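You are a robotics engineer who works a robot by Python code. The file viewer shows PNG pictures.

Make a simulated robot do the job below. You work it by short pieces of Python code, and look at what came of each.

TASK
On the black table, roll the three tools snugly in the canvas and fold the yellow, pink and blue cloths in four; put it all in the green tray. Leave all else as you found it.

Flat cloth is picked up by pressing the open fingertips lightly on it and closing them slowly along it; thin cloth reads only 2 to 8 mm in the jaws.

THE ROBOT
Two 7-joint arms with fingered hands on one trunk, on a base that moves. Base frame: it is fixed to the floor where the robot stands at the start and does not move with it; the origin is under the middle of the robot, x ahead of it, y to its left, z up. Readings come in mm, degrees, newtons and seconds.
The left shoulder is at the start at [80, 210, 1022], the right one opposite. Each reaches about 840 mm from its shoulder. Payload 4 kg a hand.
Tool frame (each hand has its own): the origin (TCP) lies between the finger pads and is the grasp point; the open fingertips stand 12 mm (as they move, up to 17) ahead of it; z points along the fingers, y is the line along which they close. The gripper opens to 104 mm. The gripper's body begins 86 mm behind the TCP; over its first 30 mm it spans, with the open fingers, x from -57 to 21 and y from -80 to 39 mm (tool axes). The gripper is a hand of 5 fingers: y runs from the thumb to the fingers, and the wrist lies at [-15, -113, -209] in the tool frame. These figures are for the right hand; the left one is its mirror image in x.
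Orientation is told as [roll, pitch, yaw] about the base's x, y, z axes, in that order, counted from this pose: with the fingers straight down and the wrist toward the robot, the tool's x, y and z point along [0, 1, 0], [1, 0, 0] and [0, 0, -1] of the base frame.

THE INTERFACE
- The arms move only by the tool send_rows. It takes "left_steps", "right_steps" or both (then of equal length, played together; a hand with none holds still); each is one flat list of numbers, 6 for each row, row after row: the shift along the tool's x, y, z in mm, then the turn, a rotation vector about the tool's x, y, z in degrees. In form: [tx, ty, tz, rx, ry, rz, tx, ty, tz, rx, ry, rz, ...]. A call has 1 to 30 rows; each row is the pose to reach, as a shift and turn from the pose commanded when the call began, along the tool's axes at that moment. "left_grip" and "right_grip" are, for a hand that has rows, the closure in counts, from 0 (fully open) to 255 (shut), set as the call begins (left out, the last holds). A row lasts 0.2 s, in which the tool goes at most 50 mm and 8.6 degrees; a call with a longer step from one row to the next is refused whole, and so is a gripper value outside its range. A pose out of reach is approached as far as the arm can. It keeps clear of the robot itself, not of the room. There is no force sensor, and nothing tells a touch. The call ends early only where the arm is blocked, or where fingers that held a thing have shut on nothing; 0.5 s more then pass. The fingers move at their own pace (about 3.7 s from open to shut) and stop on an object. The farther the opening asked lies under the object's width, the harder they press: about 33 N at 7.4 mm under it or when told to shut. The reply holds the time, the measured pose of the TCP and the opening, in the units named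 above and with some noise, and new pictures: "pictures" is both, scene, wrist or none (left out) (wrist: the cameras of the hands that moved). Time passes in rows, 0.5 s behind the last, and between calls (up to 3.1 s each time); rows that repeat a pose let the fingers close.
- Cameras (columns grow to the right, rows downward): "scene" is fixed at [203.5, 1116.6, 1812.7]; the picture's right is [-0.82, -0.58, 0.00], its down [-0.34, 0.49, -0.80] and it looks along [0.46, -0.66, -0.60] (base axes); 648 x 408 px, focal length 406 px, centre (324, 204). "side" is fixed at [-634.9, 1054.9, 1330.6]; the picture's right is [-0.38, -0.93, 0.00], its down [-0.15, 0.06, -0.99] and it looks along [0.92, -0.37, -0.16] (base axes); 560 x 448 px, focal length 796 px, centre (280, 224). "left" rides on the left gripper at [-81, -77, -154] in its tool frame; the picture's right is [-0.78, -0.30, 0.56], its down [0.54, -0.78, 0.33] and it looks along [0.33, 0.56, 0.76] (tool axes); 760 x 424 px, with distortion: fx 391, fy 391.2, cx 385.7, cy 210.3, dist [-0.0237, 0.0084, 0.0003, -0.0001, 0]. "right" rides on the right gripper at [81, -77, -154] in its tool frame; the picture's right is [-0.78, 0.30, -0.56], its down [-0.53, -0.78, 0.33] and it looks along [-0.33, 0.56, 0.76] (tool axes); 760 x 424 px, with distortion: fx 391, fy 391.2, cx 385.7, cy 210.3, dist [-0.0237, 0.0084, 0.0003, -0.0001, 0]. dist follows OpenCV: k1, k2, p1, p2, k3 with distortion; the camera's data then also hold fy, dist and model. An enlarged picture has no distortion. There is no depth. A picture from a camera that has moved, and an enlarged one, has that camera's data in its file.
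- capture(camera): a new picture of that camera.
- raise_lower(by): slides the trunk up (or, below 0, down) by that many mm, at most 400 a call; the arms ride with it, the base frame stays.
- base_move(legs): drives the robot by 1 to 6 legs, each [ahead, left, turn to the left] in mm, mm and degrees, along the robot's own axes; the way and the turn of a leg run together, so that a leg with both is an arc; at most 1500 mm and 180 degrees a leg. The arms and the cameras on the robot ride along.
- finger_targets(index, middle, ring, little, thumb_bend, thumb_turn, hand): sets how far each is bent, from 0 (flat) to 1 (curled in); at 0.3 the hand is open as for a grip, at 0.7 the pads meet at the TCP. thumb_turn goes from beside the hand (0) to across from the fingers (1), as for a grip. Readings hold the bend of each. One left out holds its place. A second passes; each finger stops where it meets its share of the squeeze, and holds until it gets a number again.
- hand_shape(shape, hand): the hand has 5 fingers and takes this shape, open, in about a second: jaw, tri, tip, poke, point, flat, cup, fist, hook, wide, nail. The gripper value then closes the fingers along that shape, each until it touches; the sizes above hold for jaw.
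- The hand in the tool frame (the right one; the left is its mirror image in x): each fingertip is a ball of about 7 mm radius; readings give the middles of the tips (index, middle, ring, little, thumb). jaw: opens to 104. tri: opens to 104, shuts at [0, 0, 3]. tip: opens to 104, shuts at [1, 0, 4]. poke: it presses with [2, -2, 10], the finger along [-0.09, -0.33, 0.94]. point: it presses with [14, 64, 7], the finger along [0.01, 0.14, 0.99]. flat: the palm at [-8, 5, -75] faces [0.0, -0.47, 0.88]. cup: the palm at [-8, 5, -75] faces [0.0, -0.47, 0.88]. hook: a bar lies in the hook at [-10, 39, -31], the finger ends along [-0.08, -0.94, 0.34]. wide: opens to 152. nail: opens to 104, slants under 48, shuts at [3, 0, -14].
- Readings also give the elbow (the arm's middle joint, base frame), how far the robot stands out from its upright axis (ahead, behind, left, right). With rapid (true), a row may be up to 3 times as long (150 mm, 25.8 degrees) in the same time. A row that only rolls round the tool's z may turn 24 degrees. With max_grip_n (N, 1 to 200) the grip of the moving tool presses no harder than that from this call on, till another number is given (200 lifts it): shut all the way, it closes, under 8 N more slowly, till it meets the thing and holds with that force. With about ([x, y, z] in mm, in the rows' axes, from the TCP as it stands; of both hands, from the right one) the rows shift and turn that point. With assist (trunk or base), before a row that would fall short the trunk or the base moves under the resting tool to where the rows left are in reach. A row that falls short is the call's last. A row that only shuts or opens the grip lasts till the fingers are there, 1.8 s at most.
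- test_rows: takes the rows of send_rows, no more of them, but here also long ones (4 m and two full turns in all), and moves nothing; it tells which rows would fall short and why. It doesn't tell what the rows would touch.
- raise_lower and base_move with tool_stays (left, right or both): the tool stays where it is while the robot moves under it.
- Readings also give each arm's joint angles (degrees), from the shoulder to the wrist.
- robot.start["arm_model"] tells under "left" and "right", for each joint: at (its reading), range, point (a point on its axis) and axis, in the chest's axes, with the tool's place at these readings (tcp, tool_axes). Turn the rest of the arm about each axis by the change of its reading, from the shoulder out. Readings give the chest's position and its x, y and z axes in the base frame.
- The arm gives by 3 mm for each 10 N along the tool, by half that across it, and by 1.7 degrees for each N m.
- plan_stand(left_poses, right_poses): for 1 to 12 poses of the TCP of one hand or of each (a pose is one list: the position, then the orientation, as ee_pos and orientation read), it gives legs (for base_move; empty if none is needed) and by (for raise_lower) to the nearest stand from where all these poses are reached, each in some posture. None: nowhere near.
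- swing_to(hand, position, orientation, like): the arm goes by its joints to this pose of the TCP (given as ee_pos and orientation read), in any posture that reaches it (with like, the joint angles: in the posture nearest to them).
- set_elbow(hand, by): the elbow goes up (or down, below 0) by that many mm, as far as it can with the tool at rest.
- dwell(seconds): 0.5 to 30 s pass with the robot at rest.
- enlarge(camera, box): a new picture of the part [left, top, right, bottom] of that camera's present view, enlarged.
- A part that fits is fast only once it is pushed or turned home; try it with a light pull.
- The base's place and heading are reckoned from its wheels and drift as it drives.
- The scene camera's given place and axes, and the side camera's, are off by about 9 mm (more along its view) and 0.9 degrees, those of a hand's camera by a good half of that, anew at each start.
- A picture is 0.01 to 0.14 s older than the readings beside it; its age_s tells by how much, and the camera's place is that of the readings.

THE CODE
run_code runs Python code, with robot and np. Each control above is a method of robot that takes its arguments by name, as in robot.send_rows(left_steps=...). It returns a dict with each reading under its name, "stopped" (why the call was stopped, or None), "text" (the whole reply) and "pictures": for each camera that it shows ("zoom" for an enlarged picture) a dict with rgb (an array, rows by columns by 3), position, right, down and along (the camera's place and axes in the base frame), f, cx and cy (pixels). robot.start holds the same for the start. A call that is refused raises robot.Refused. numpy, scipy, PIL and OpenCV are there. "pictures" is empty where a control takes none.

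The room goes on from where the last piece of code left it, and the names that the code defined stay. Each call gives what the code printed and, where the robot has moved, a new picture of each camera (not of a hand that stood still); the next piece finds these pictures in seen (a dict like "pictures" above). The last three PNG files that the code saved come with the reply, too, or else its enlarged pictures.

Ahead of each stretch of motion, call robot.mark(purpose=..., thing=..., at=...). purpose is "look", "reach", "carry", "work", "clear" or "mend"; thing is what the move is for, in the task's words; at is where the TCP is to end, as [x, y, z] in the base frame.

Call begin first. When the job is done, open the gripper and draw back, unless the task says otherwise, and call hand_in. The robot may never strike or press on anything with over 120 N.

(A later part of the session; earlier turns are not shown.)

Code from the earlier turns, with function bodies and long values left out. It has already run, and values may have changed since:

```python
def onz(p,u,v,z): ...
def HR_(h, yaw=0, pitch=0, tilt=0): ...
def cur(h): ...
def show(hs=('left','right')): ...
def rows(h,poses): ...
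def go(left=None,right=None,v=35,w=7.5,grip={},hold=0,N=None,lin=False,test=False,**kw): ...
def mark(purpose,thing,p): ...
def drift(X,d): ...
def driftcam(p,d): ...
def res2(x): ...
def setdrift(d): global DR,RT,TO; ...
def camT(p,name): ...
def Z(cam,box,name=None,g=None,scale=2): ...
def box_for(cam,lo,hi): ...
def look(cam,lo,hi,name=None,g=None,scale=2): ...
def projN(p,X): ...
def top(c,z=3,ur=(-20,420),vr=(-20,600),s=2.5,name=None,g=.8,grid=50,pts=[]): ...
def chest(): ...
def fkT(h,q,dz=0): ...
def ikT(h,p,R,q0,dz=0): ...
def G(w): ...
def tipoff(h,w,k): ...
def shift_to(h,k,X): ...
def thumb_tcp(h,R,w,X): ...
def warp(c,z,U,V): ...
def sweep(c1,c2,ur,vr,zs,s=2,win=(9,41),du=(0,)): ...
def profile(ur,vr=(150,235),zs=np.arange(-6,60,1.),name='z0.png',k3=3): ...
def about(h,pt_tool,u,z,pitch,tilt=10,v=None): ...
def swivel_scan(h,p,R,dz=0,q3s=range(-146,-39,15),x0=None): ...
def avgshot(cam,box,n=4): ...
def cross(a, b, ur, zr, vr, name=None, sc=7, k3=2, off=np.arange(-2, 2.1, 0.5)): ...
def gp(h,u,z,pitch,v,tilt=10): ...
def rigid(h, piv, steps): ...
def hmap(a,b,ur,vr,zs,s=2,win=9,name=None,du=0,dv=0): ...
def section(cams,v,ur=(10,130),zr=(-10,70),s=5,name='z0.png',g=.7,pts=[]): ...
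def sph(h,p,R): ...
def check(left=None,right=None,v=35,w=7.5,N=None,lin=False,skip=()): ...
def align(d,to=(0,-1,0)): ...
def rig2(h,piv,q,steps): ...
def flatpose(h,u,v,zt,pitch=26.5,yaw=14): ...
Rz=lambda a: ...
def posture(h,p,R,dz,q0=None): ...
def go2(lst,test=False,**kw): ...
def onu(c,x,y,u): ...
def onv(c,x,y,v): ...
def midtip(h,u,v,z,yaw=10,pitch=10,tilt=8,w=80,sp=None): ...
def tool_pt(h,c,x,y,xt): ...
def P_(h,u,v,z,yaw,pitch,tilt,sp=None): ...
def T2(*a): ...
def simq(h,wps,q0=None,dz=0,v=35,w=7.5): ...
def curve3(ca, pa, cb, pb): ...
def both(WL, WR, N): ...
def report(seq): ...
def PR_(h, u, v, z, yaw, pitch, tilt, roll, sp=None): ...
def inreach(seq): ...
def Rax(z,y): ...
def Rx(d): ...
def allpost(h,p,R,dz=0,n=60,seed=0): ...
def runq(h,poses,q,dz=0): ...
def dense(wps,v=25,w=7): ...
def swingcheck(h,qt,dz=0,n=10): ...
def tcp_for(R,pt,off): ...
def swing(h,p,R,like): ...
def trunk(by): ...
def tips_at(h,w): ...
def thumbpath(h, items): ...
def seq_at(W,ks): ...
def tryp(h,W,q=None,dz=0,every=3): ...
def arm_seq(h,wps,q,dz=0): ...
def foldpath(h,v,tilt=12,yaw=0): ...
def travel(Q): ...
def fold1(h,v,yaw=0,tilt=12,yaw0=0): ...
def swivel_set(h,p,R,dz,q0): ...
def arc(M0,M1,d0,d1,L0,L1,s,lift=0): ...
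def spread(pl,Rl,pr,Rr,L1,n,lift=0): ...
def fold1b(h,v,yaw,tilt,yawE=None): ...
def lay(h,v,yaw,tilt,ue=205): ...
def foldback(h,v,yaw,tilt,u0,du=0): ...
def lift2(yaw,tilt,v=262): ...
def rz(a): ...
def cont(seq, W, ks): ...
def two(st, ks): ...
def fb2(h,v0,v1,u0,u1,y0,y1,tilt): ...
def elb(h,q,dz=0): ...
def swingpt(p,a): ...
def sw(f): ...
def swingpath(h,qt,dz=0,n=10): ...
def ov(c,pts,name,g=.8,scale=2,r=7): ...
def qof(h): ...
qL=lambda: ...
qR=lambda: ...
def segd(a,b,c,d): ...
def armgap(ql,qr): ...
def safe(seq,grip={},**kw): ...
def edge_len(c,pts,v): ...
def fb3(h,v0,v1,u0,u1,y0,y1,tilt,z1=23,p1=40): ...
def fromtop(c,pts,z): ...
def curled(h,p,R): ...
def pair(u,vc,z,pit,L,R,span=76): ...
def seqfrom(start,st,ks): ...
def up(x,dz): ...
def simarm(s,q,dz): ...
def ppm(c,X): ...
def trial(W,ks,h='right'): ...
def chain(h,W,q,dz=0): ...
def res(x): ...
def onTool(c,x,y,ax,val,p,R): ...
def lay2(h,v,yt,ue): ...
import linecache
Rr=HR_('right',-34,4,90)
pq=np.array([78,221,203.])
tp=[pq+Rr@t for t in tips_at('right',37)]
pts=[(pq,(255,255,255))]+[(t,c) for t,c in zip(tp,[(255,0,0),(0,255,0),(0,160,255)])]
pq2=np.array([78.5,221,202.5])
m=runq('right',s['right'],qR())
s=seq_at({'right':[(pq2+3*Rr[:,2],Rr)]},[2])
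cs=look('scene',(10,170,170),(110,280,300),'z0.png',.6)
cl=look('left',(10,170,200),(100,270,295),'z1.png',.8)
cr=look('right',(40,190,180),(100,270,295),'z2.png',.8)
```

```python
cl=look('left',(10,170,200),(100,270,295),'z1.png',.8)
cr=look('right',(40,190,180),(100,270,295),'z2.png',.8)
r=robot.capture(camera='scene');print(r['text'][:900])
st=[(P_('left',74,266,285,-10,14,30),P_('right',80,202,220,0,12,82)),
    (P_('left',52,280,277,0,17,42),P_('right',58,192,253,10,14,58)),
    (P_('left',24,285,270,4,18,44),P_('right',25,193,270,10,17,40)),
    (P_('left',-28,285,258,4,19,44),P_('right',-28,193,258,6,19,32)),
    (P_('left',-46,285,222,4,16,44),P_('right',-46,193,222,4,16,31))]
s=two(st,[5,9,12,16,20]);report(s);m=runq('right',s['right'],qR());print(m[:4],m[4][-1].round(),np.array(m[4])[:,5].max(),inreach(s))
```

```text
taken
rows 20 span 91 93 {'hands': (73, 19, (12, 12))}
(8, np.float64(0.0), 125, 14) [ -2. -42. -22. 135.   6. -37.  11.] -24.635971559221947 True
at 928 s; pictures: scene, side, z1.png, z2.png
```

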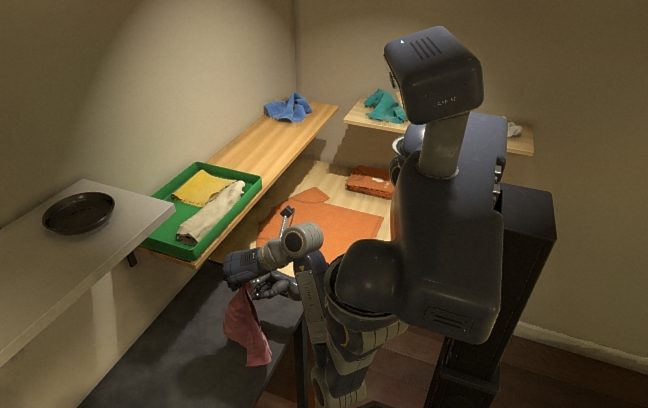

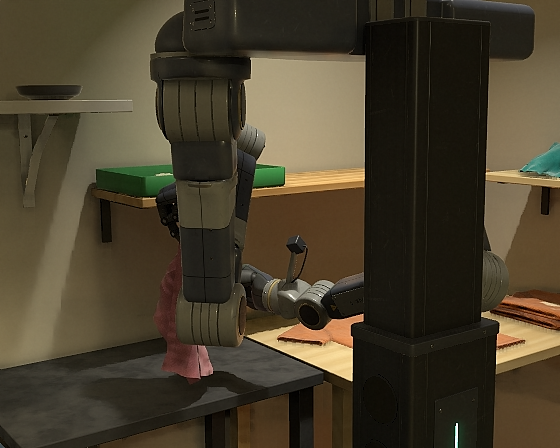

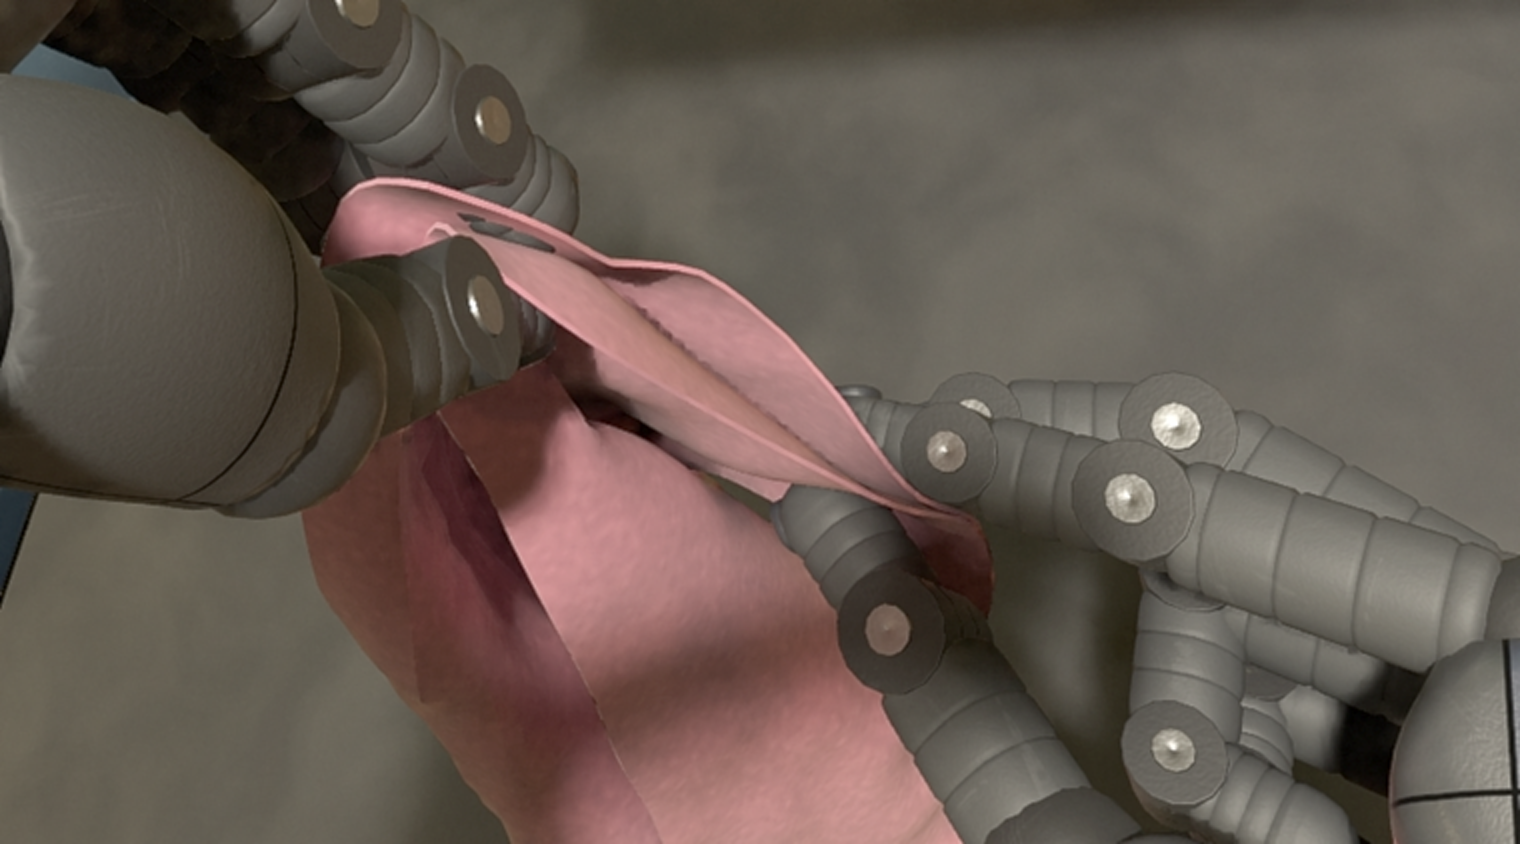

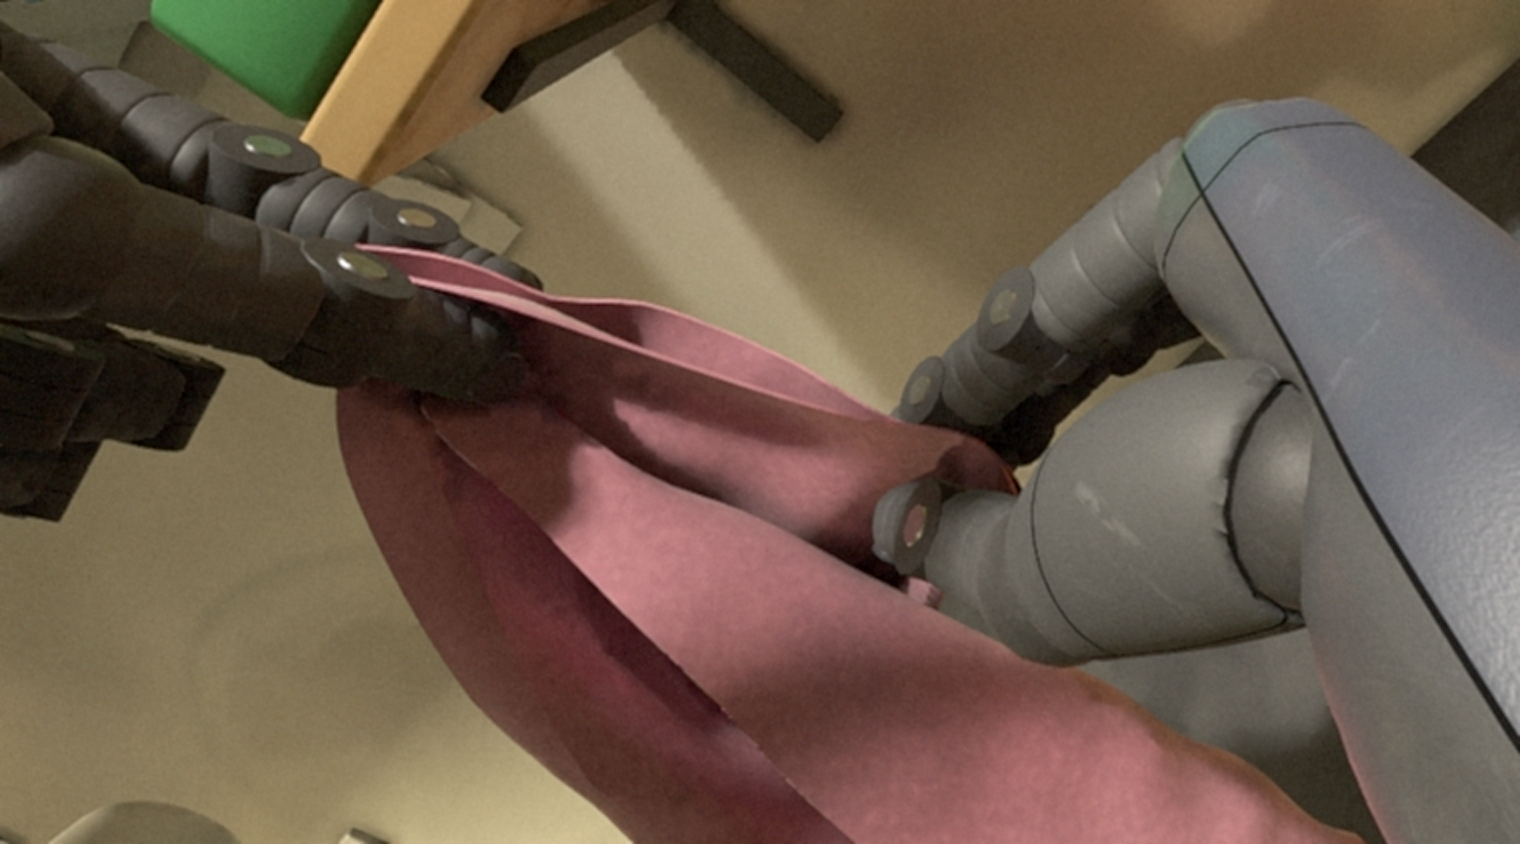

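```python
mark('work','pink cloth: level the strip for the second fold',(-46,239,222))
safe(s);show()
cs=look('scene',(-90,150,-40),(0,330,260),'z0.png',.6)
cd=look('side',(-90,150,-40),(0,330,260),'z1.png',.6)
```

```text
left t 933.0 pos [-45.8 285.5 222.8] err [0.2 0.5 0.8] rot err [-0.1  0.   0.4] open 0.0 elbow [-484.  462.  320.] q [-14. -44.  17. 130.  70. -43. -22.]
right t 933.0 pos [-46.3 192.3 223. ] err [-0.3 -0.7  1. ] rot err [-0.2 -0.3  0. ] open 0.0 elbow [-464.  -63.  306.] q [-14. -40. -16. 135.  -0. -36.  23.]
at 934 s; pictures: scene, right, left, side, z0.png, z1.png
```

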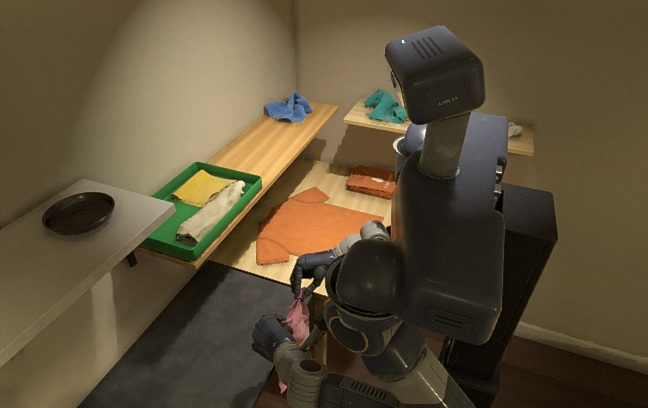

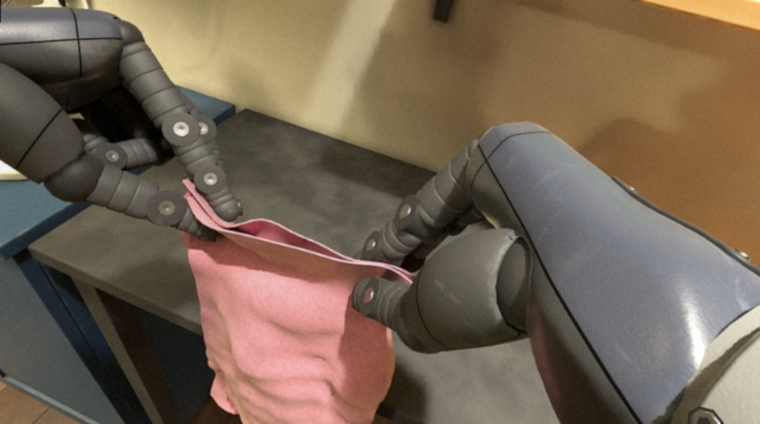

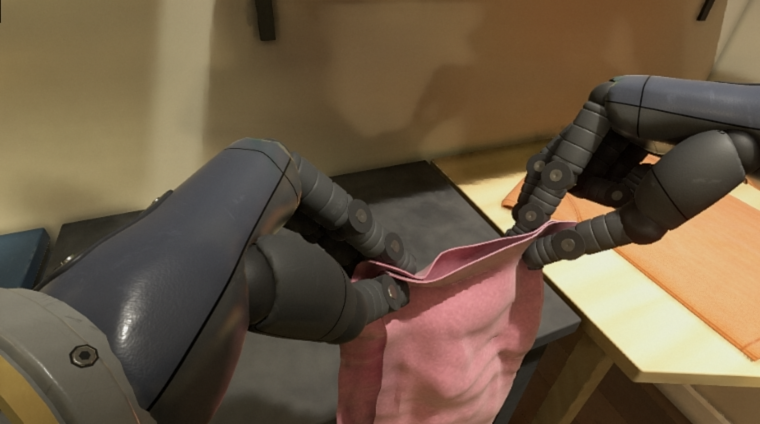

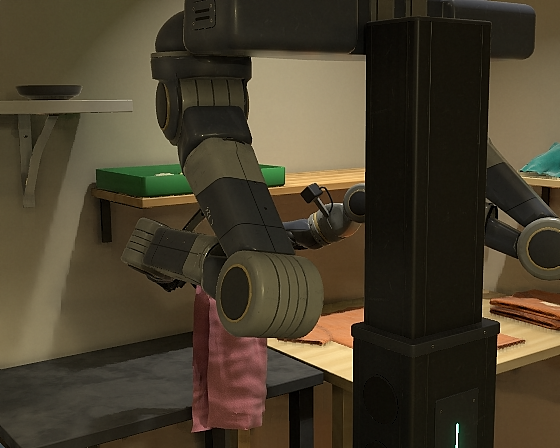

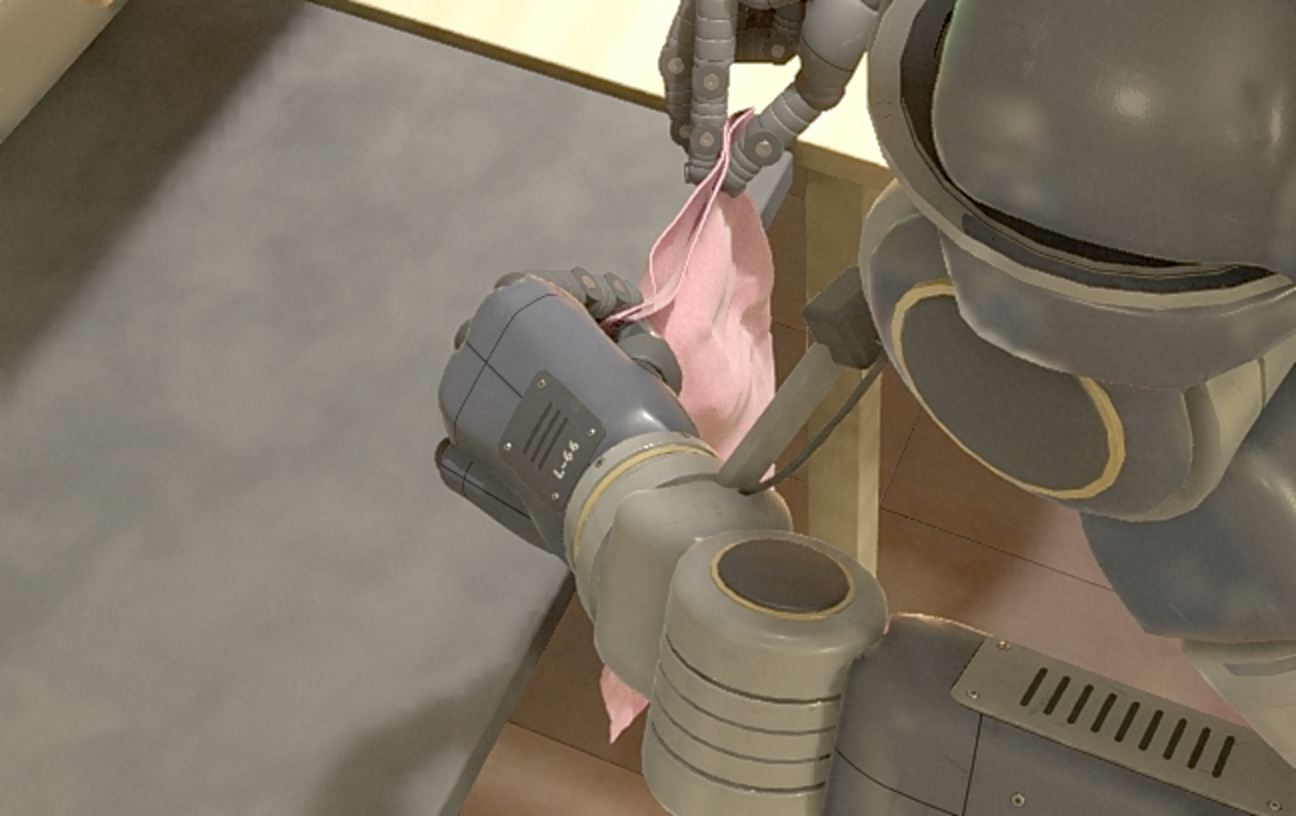

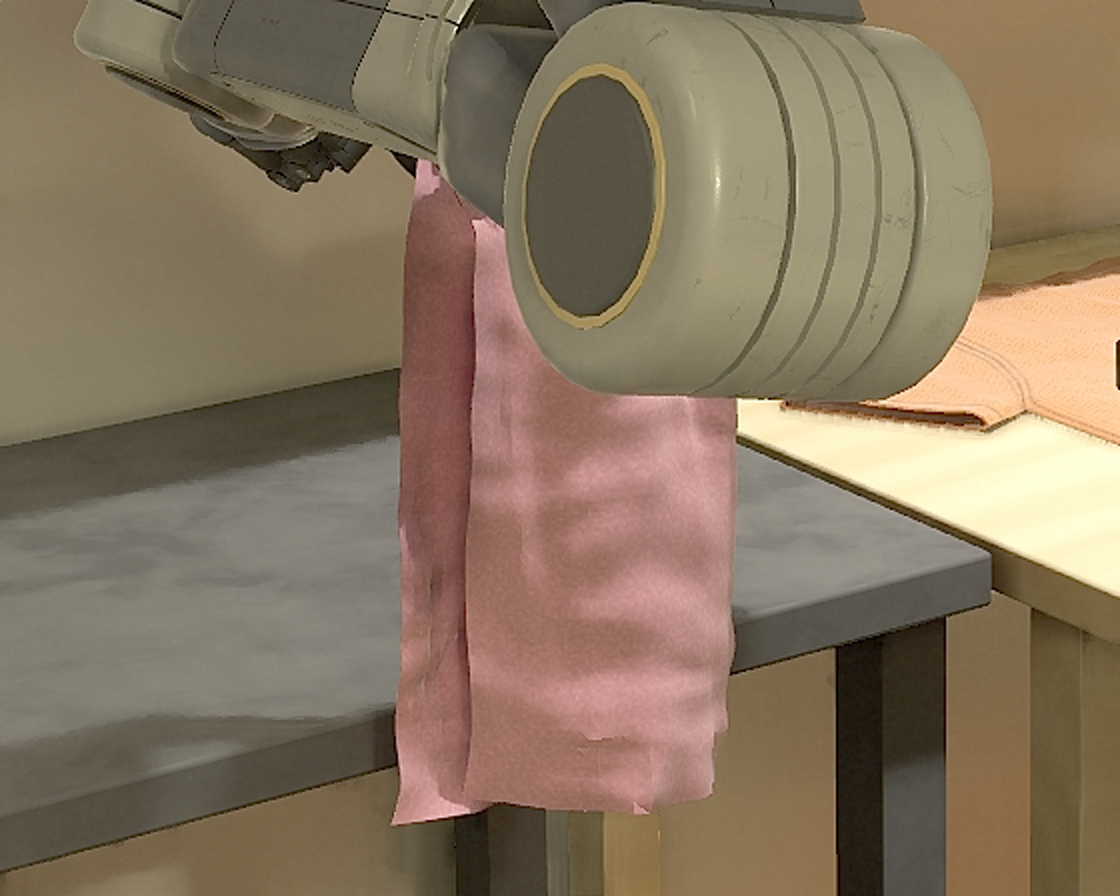

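```python
print(T2((cd,393,825),(cs,612,742)),onu(cd,470/2,800/2,-58).round(),onu(cd,713/2,795/2,-50).round())
VL2,VR2=285,193
s=both(lay('left',VL2,4,41,214),lay('right',VR2,4,29,214),13);report(s)
mark('work','pink cloth: lay the strip on the table',(214,239,26));safe(s);show()
cs=look('scene',(-40,130,-50),(240,330,30),'z0.png',.7)
cd=look('side',(-40,150,-40),(120,320,30),'z1.png',.7)
top(cs,2,(-60,260),(120,360),3,'z2.png',grid=20)
```

```text
(array([-48.2, 320.2, -24.4]), [0.4, 0.4]) [-58. 293. -18.] [-50. 179. -48.]
rows 13 span 92 92 {'hands': (72, 12, (12, 12)), 'ltable': (21, 12, 8), 'rtable': (32, 12, 8)}
left t 936.7 pos [214.8 284.4  25.3] err [ 0.8 -0.6 -0.7] rot err [-0.3  0.2 -0.2] open 0.0 elbow [-203.  391.  230.] q [-12.  16.  25.  55.  63. -47. -45.]
right t 936.7 pos [214.5 192.6  25.4] err [ 0.5 -0.4 -0.6] rot err [-0.   0.2  0.2] open 0.0 elbow [-218.    9.  226.] q [-16.  13.   6.  64.  37. -28. -12.]
at 937 s; pictures: scene, right, left, side, z0.png, z1.png, z2.png
```

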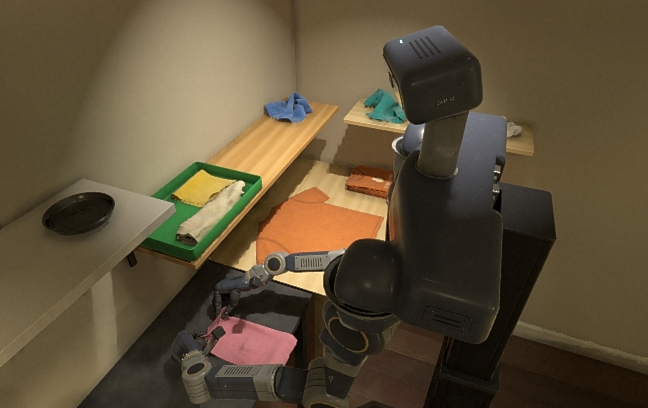

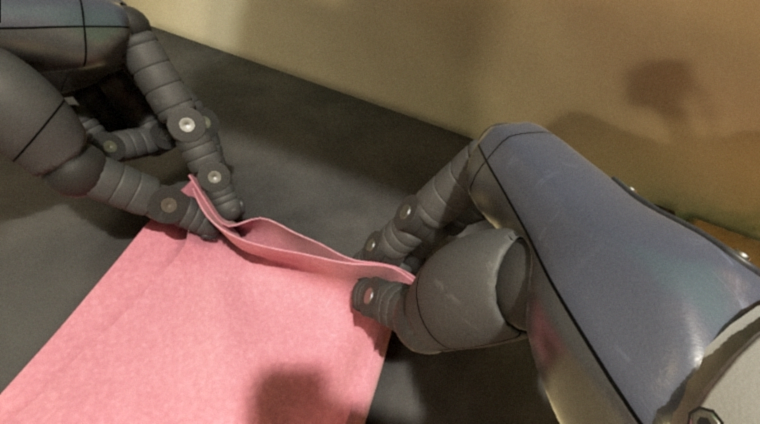

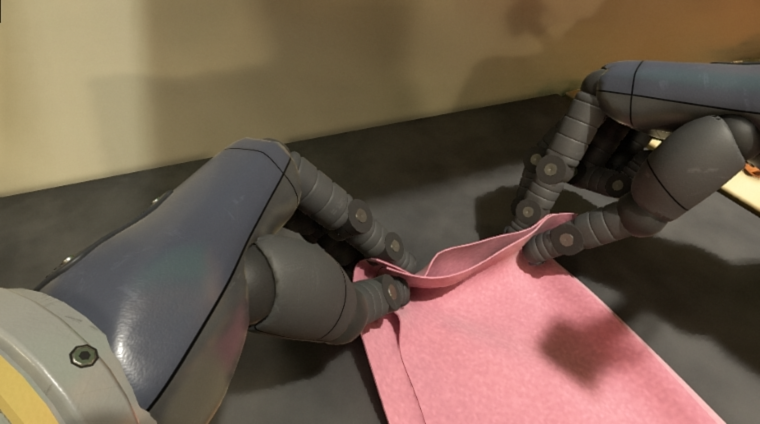

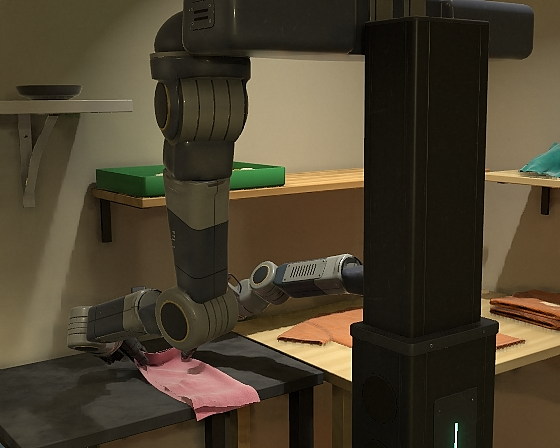

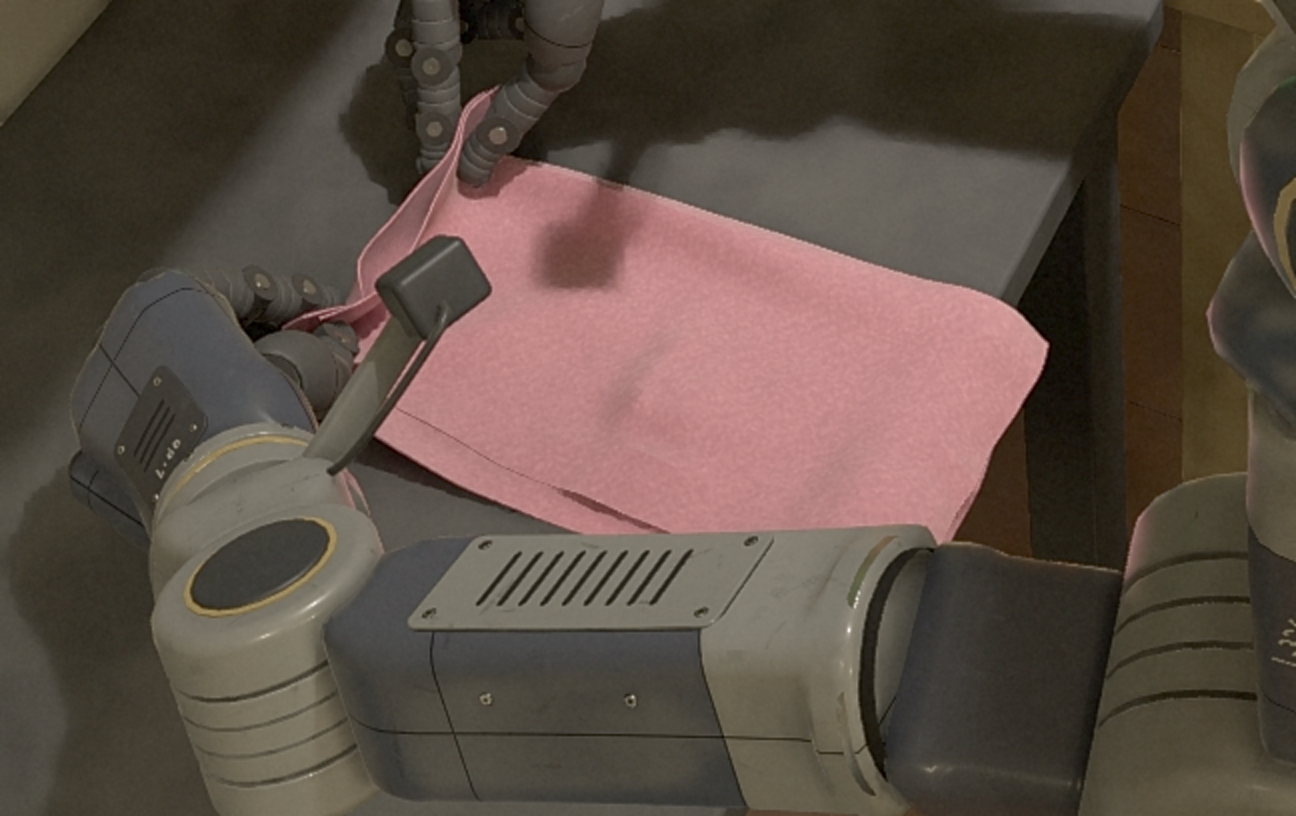

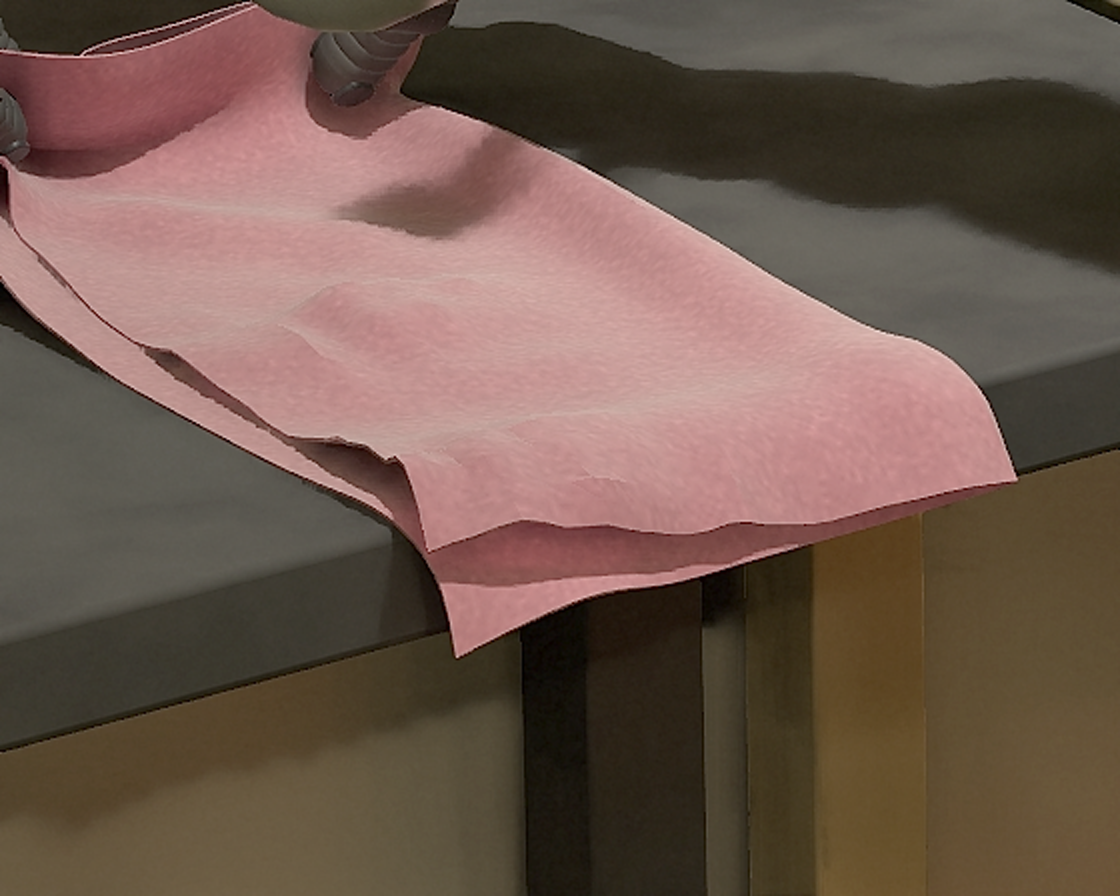

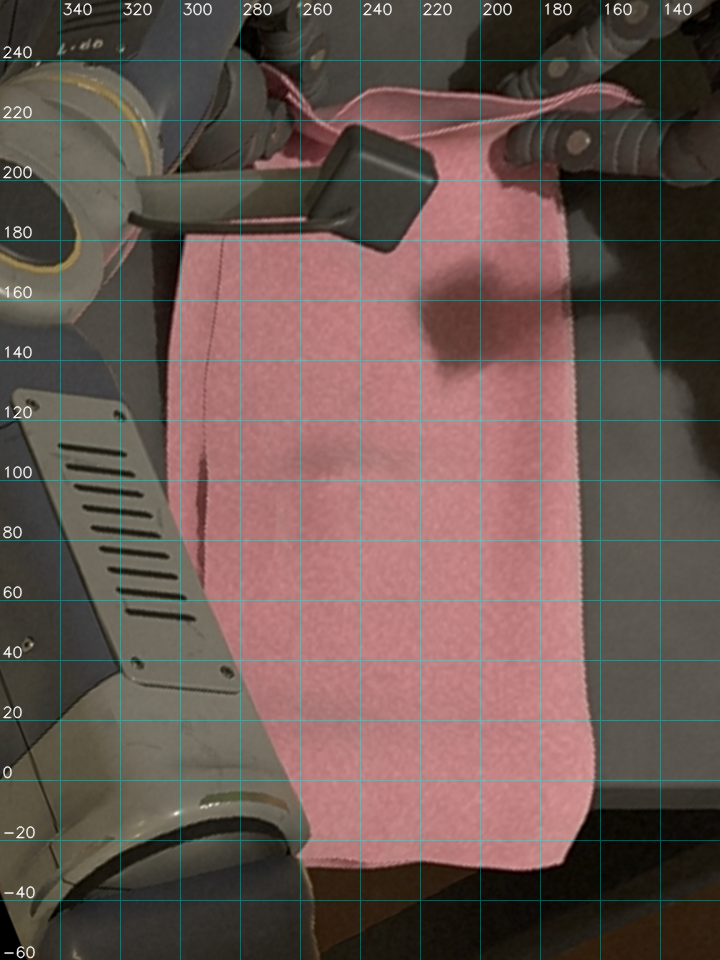

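```python
print('fold corner',T2((cd,1017,482),(cs,1047,345)))
for x,y in[(120,385),(250,455),(385,515)]: print('bottom left edge',onz(cd,x/2,y/2,0).round())
for x,y in[(175,352),(290,437),(395,458)]: print('top left edge',onz(cd,x/2,y/2,4).round(),onz(cd,x/2,y/2,10).round())
for v in(295,300,305): print(v,onv(cd,456/2,658/2,v).round(),onv(cd,428/2,550/2,v-10).round())
print('right edge',np.array(curve3(cs,[(560,168),(700,212),(850,258),(960,287),(1010,305)],cd,[(440,107),(560,155),(700,235),(860,325),(930,347),(985,400),(1017,482)])))
for h in('left','right'): print(h,cur(h)[0])
print('held corners: apex',T2((cs,497,88),(Z('left',(0,0,760,424)),1146,428)))
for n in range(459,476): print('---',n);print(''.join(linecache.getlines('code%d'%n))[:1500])
```

```text
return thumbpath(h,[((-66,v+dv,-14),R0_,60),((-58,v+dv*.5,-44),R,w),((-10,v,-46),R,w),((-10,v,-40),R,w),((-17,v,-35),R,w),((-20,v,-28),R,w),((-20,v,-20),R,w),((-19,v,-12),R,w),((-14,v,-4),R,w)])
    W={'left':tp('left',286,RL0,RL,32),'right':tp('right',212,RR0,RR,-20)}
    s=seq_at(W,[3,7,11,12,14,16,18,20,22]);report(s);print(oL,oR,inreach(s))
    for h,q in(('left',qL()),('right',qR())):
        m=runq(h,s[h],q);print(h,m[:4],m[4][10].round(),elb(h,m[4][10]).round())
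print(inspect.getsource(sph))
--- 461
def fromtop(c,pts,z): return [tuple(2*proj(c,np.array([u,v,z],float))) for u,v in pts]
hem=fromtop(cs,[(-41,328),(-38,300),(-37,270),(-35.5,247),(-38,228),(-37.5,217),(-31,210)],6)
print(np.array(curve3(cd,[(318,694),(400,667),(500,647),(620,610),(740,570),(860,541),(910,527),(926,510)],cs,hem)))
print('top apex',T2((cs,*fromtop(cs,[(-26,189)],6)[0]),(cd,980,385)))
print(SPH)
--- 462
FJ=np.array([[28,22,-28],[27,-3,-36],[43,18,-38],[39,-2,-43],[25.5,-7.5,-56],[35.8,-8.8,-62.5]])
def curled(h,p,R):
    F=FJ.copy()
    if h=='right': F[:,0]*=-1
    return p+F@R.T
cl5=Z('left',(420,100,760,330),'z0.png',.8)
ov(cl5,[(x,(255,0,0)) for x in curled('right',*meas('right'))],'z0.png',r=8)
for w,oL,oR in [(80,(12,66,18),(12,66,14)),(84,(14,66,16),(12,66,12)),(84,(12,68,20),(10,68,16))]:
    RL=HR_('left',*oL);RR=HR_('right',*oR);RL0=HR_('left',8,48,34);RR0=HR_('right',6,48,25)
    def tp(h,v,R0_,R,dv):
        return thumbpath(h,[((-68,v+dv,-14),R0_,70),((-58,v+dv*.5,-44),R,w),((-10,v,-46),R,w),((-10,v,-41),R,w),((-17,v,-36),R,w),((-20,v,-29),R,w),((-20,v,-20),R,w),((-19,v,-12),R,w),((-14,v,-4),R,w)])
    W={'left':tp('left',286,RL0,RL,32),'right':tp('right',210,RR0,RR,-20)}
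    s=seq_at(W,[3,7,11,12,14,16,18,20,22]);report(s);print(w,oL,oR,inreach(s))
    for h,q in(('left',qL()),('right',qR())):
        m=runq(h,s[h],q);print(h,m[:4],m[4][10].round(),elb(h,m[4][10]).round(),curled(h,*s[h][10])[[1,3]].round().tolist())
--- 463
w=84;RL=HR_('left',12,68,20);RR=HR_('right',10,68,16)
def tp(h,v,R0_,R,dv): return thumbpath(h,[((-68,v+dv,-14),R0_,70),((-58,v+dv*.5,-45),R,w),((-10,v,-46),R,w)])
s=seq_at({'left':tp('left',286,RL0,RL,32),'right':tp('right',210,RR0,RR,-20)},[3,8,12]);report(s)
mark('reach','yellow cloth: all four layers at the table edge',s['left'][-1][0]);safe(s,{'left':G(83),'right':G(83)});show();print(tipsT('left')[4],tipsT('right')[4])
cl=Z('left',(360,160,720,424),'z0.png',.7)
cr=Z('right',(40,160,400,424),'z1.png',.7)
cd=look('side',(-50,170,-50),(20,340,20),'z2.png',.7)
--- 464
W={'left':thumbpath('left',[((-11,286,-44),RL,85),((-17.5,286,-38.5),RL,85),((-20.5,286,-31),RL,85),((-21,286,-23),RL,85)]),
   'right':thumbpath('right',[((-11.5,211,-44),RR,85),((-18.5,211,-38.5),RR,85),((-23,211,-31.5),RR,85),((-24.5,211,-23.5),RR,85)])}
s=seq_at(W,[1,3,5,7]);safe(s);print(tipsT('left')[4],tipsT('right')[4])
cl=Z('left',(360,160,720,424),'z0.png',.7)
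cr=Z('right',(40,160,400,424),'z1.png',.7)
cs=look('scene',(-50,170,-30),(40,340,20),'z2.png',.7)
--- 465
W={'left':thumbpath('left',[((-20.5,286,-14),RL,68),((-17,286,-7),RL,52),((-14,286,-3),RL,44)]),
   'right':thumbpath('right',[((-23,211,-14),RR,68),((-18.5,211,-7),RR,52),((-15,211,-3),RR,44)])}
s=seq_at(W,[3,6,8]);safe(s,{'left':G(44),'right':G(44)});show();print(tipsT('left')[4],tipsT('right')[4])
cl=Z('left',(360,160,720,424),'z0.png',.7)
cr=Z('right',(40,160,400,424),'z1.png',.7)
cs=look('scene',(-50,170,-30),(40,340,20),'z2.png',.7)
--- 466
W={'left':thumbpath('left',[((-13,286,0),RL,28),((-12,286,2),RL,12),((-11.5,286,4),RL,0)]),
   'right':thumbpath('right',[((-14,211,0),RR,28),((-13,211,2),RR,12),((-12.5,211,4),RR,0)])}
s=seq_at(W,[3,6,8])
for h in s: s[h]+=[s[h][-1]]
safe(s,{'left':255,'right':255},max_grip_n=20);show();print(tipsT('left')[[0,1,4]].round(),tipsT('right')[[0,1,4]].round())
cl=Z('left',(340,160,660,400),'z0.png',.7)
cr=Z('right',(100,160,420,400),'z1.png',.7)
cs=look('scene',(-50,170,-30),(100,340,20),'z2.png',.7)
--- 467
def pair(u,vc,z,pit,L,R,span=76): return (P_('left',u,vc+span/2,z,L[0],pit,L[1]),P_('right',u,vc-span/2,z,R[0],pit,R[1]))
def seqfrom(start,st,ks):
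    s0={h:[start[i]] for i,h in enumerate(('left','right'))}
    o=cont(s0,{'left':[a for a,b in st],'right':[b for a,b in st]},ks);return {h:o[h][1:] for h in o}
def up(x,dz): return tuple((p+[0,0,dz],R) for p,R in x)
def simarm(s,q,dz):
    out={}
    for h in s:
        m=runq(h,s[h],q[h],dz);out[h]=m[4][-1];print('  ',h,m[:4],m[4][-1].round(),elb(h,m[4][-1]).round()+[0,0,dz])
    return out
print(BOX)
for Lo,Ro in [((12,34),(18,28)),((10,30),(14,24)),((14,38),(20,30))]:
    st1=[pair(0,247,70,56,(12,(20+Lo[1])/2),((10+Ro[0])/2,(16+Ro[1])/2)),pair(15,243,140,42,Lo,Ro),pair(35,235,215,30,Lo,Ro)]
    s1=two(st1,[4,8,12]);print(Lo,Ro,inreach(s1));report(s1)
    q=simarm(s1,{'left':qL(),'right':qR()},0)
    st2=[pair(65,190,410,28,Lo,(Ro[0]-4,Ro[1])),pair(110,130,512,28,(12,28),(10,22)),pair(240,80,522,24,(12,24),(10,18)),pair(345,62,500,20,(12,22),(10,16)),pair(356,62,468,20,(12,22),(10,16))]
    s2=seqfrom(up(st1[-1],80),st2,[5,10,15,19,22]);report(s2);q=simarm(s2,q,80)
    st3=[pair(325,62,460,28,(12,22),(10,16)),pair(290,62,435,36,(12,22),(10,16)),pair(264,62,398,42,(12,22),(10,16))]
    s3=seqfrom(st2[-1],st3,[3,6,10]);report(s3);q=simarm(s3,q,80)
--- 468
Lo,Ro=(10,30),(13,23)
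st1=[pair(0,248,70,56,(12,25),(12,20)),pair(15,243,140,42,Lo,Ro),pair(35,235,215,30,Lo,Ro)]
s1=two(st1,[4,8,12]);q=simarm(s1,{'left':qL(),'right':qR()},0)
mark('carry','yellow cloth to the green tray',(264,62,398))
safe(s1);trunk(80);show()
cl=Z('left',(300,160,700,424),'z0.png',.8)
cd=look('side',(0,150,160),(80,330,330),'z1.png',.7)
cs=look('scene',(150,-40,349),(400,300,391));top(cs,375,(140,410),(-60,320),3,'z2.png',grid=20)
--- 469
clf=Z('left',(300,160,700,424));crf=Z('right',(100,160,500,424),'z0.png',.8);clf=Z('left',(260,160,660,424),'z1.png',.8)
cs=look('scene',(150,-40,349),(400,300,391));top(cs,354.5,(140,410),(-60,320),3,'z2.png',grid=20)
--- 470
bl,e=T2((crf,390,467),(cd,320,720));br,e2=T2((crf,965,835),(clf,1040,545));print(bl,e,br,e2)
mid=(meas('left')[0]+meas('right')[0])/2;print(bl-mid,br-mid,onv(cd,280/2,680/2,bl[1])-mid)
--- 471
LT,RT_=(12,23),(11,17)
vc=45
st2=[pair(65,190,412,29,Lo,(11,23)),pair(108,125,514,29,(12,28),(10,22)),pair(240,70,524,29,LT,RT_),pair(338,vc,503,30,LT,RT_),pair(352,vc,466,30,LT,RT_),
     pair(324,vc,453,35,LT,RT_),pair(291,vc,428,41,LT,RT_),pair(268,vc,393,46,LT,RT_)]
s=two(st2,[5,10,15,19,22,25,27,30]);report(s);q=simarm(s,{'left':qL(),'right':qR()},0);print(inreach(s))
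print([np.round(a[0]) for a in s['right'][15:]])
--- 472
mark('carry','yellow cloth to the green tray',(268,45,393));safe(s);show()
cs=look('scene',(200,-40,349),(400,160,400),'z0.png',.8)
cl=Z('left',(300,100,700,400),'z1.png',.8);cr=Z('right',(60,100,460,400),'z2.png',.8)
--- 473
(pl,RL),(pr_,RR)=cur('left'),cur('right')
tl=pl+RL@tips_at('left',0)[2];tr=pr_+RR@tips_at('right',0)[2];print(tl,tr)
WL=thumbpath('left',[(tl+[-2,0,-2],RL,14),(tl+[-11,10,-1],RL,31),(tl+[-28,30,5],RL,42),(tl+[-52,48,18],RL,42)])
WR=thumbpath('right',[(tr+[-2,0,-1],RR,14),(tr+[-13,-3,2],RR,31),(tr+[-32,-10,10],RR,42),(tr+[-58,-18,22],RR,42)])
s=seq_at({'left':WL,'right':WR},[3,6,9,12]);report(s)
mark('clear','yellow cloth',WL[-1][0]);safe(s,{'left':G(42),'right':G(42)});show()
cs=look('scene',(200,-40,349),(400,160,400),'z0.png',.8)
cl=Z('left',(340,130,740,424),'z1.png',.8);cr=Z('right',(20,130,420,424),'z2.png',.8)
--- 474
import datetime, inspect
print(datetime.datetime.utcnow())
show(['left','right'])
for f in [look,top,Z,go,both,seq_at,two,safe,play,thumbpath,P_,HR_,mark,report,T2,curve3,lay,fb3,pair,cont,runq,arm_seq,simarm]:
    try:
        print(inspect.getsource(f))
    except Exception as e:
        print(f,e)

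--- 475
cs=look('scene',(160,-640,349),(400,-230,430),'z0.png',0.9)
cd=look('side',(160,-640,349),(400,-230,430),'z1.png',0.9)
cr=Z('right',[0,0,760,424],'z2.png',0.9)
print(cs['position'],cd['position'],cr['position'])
at 937 s; pictures: 2029_zoom.png
```

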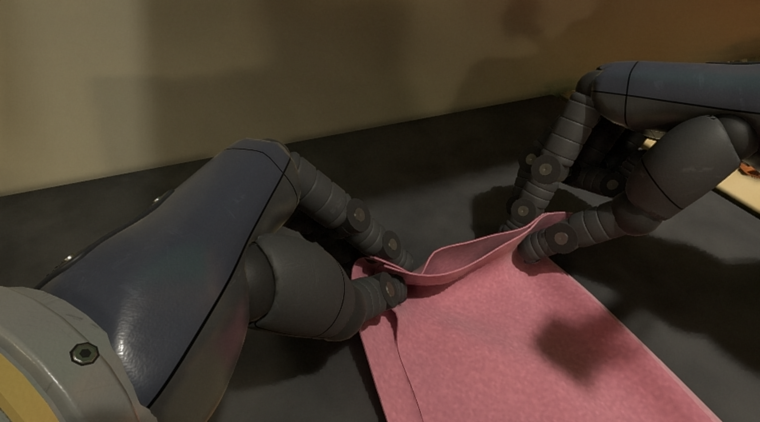

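```python
print('fold corner',T2((cd,1017,482),(cs,1047,345)))
for x,y in[(120,385),(250,455),(385,515)]: print('bottom left edge',onz(cd,x/2,y/2,0).round())
for x,y in[(175,352),(290,437),(395,458)]: print('top left edge',onz(cd,x/2,y/2,4).round(),onz(cd,x/2,y/2,10).round())
for v in(295,300,305): print(v,onv(cd,456/2,658/2,v).round(),onv(cd,428/2,550/2,v-10).round())
print('right edge',np.array(curve3(cs,[(560,168),(700,212),(850,258),(960,287),(1010,305)],cd,[(440,107),(560,155),(700,235),(860,325),(930,347),(985,400),(1017,482)])))
for h in('left','right'): print(h,cur(h)[0])
cl=Z('left',(0,0,760,424));cr=Z('right',(0,0,760,424))
print('held apex',T2((cs,497,88),(cl,1140,428)))
print('held left corner',T2((cs,283,328),(cr,386,352)))
for x,y in[(715,650),(745,750),(775,840)]: print('outer edge',[onz(cl,x/2,y/2,z).round().tolist() for z in (5,12)])
```

```text
fold corner (array([-21.8, 162.7, -15.3]), [0.0, 0.0])
bottom left edge [100. 304.   0.]
bottom left edge [ 49. 301.   0.]
bottom left edge [  5. 294.   0.]
top left edge [100. 291.   4.] [ 86. 298.  10.]
top left edge [ 44. 294.   4.] [ 30. 302.  10.]
top left edge [ 21. 283.   4.] [  8. 290.  10.]
295 [-24. 295. -20.] [  5. 285.  -9.]
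300 [-33. 300. -15.] [ -4. 290.  -5.]
305 [-41. 305. -11.] [-13. 295.  -1.]
right edge [[177.4 177.4  11.    0. ]
 [116.7 175.9  12.2   0. ]
 [ 56.7 168.7   5.5   0.1]
 [ 12.9 164.3   4.5   0. ]
 [ -5.2 159.3  -3.7   0. ]]
left [214. 285.  26.]
right [214. 193.  26.]
held apex (array([210. , 168.3,  33.7]), [1.7, 1.7])
held left corner (array([216.2, 293.3,  40.7]), [0.4, 0.4])
outer edge [[205.0, 302.0, 5.0], [201.0, 303.0, 12.0]]
outer edge [[178.0, 304.0, 5.0], [175.0, 305.0, 12.0]]
outer edge [[158.0, 305.0, 5.0], [156.0, 306.0, 12.0]]
at 937 s; pictures: 2030_zoom.png, 2031_zoom.png
```

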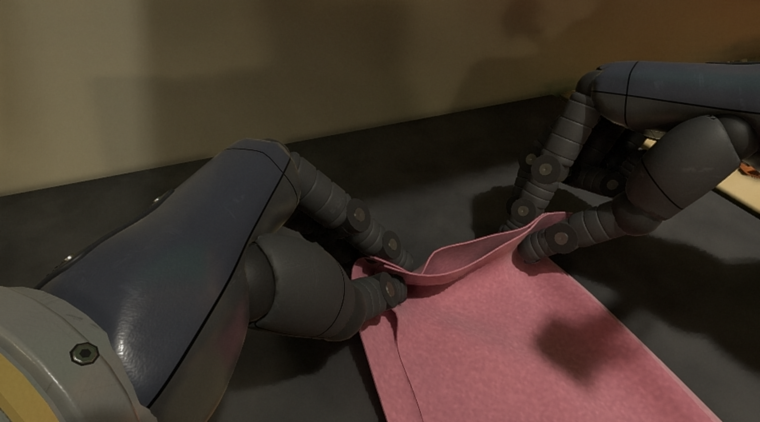

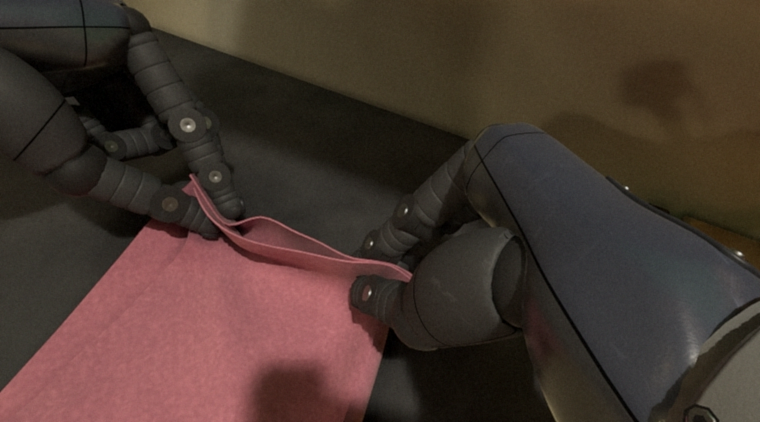

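```python
s=seq_at({'left':fb3('left',VL2,277,220,10,4,6,41),'right':fb3('right',VR2,185,220,8,4,2,29)},[2,4,6,8,11,13,15]);report(s);print(inreach(s))
simarm(s,{'left':qL(),'right':qR()},0)
mark('work','pink cloth: second fold',(9,231,23));safe(s);show()
cs=look('scene',(-40,130,-30),(140,320,40),'z0.png',.7)
cl=Z('left',(300,100,760,424),'z1.png',.9)
cr=Z('right',(60,100,520,424),'z2.png',.9)
cd=look('side',(-40,130,-40),(120,320,30))
```

```text
rows 15 span 92 92 {'hands': (72, 3, (12, 12)), 'ltable': (21, 14, 8), 'rtable': (30, 14, 8)}
True
   left (41, np.float64(0.0), 156, 11) [  -1.  -21.    7.   69.  123.  -56. -109.] [-389.  410.  249.]
   right (40, np.float64(0.0), 212, 9) [-35. -25.  -3.  76.  25.  33.   2.] [-378.  -92.  258.]
left t 940.6 pos [  9.7 276.7  25.7] err [-0.3 -0.3  2.7] rot err [-0.4 -0.1 -0. ] open 0.0 elbow [-392.  420.  249.] q [  -5.  -21.    8.   69.  126.  -54. -110.]
right t 940.6 pos [  7.4 184.2  23.8] err [-0.6 -0.8  0.8] rot err [-0.1 -0.2  0.3] open 0.0 elbow [-374.  -99.  259.] q [-39. -25.  -1.  76.  29.  34.  -1.]
at 942 s; pictures: scene, right, left, side, z0.png, z1.png, z2.png
```

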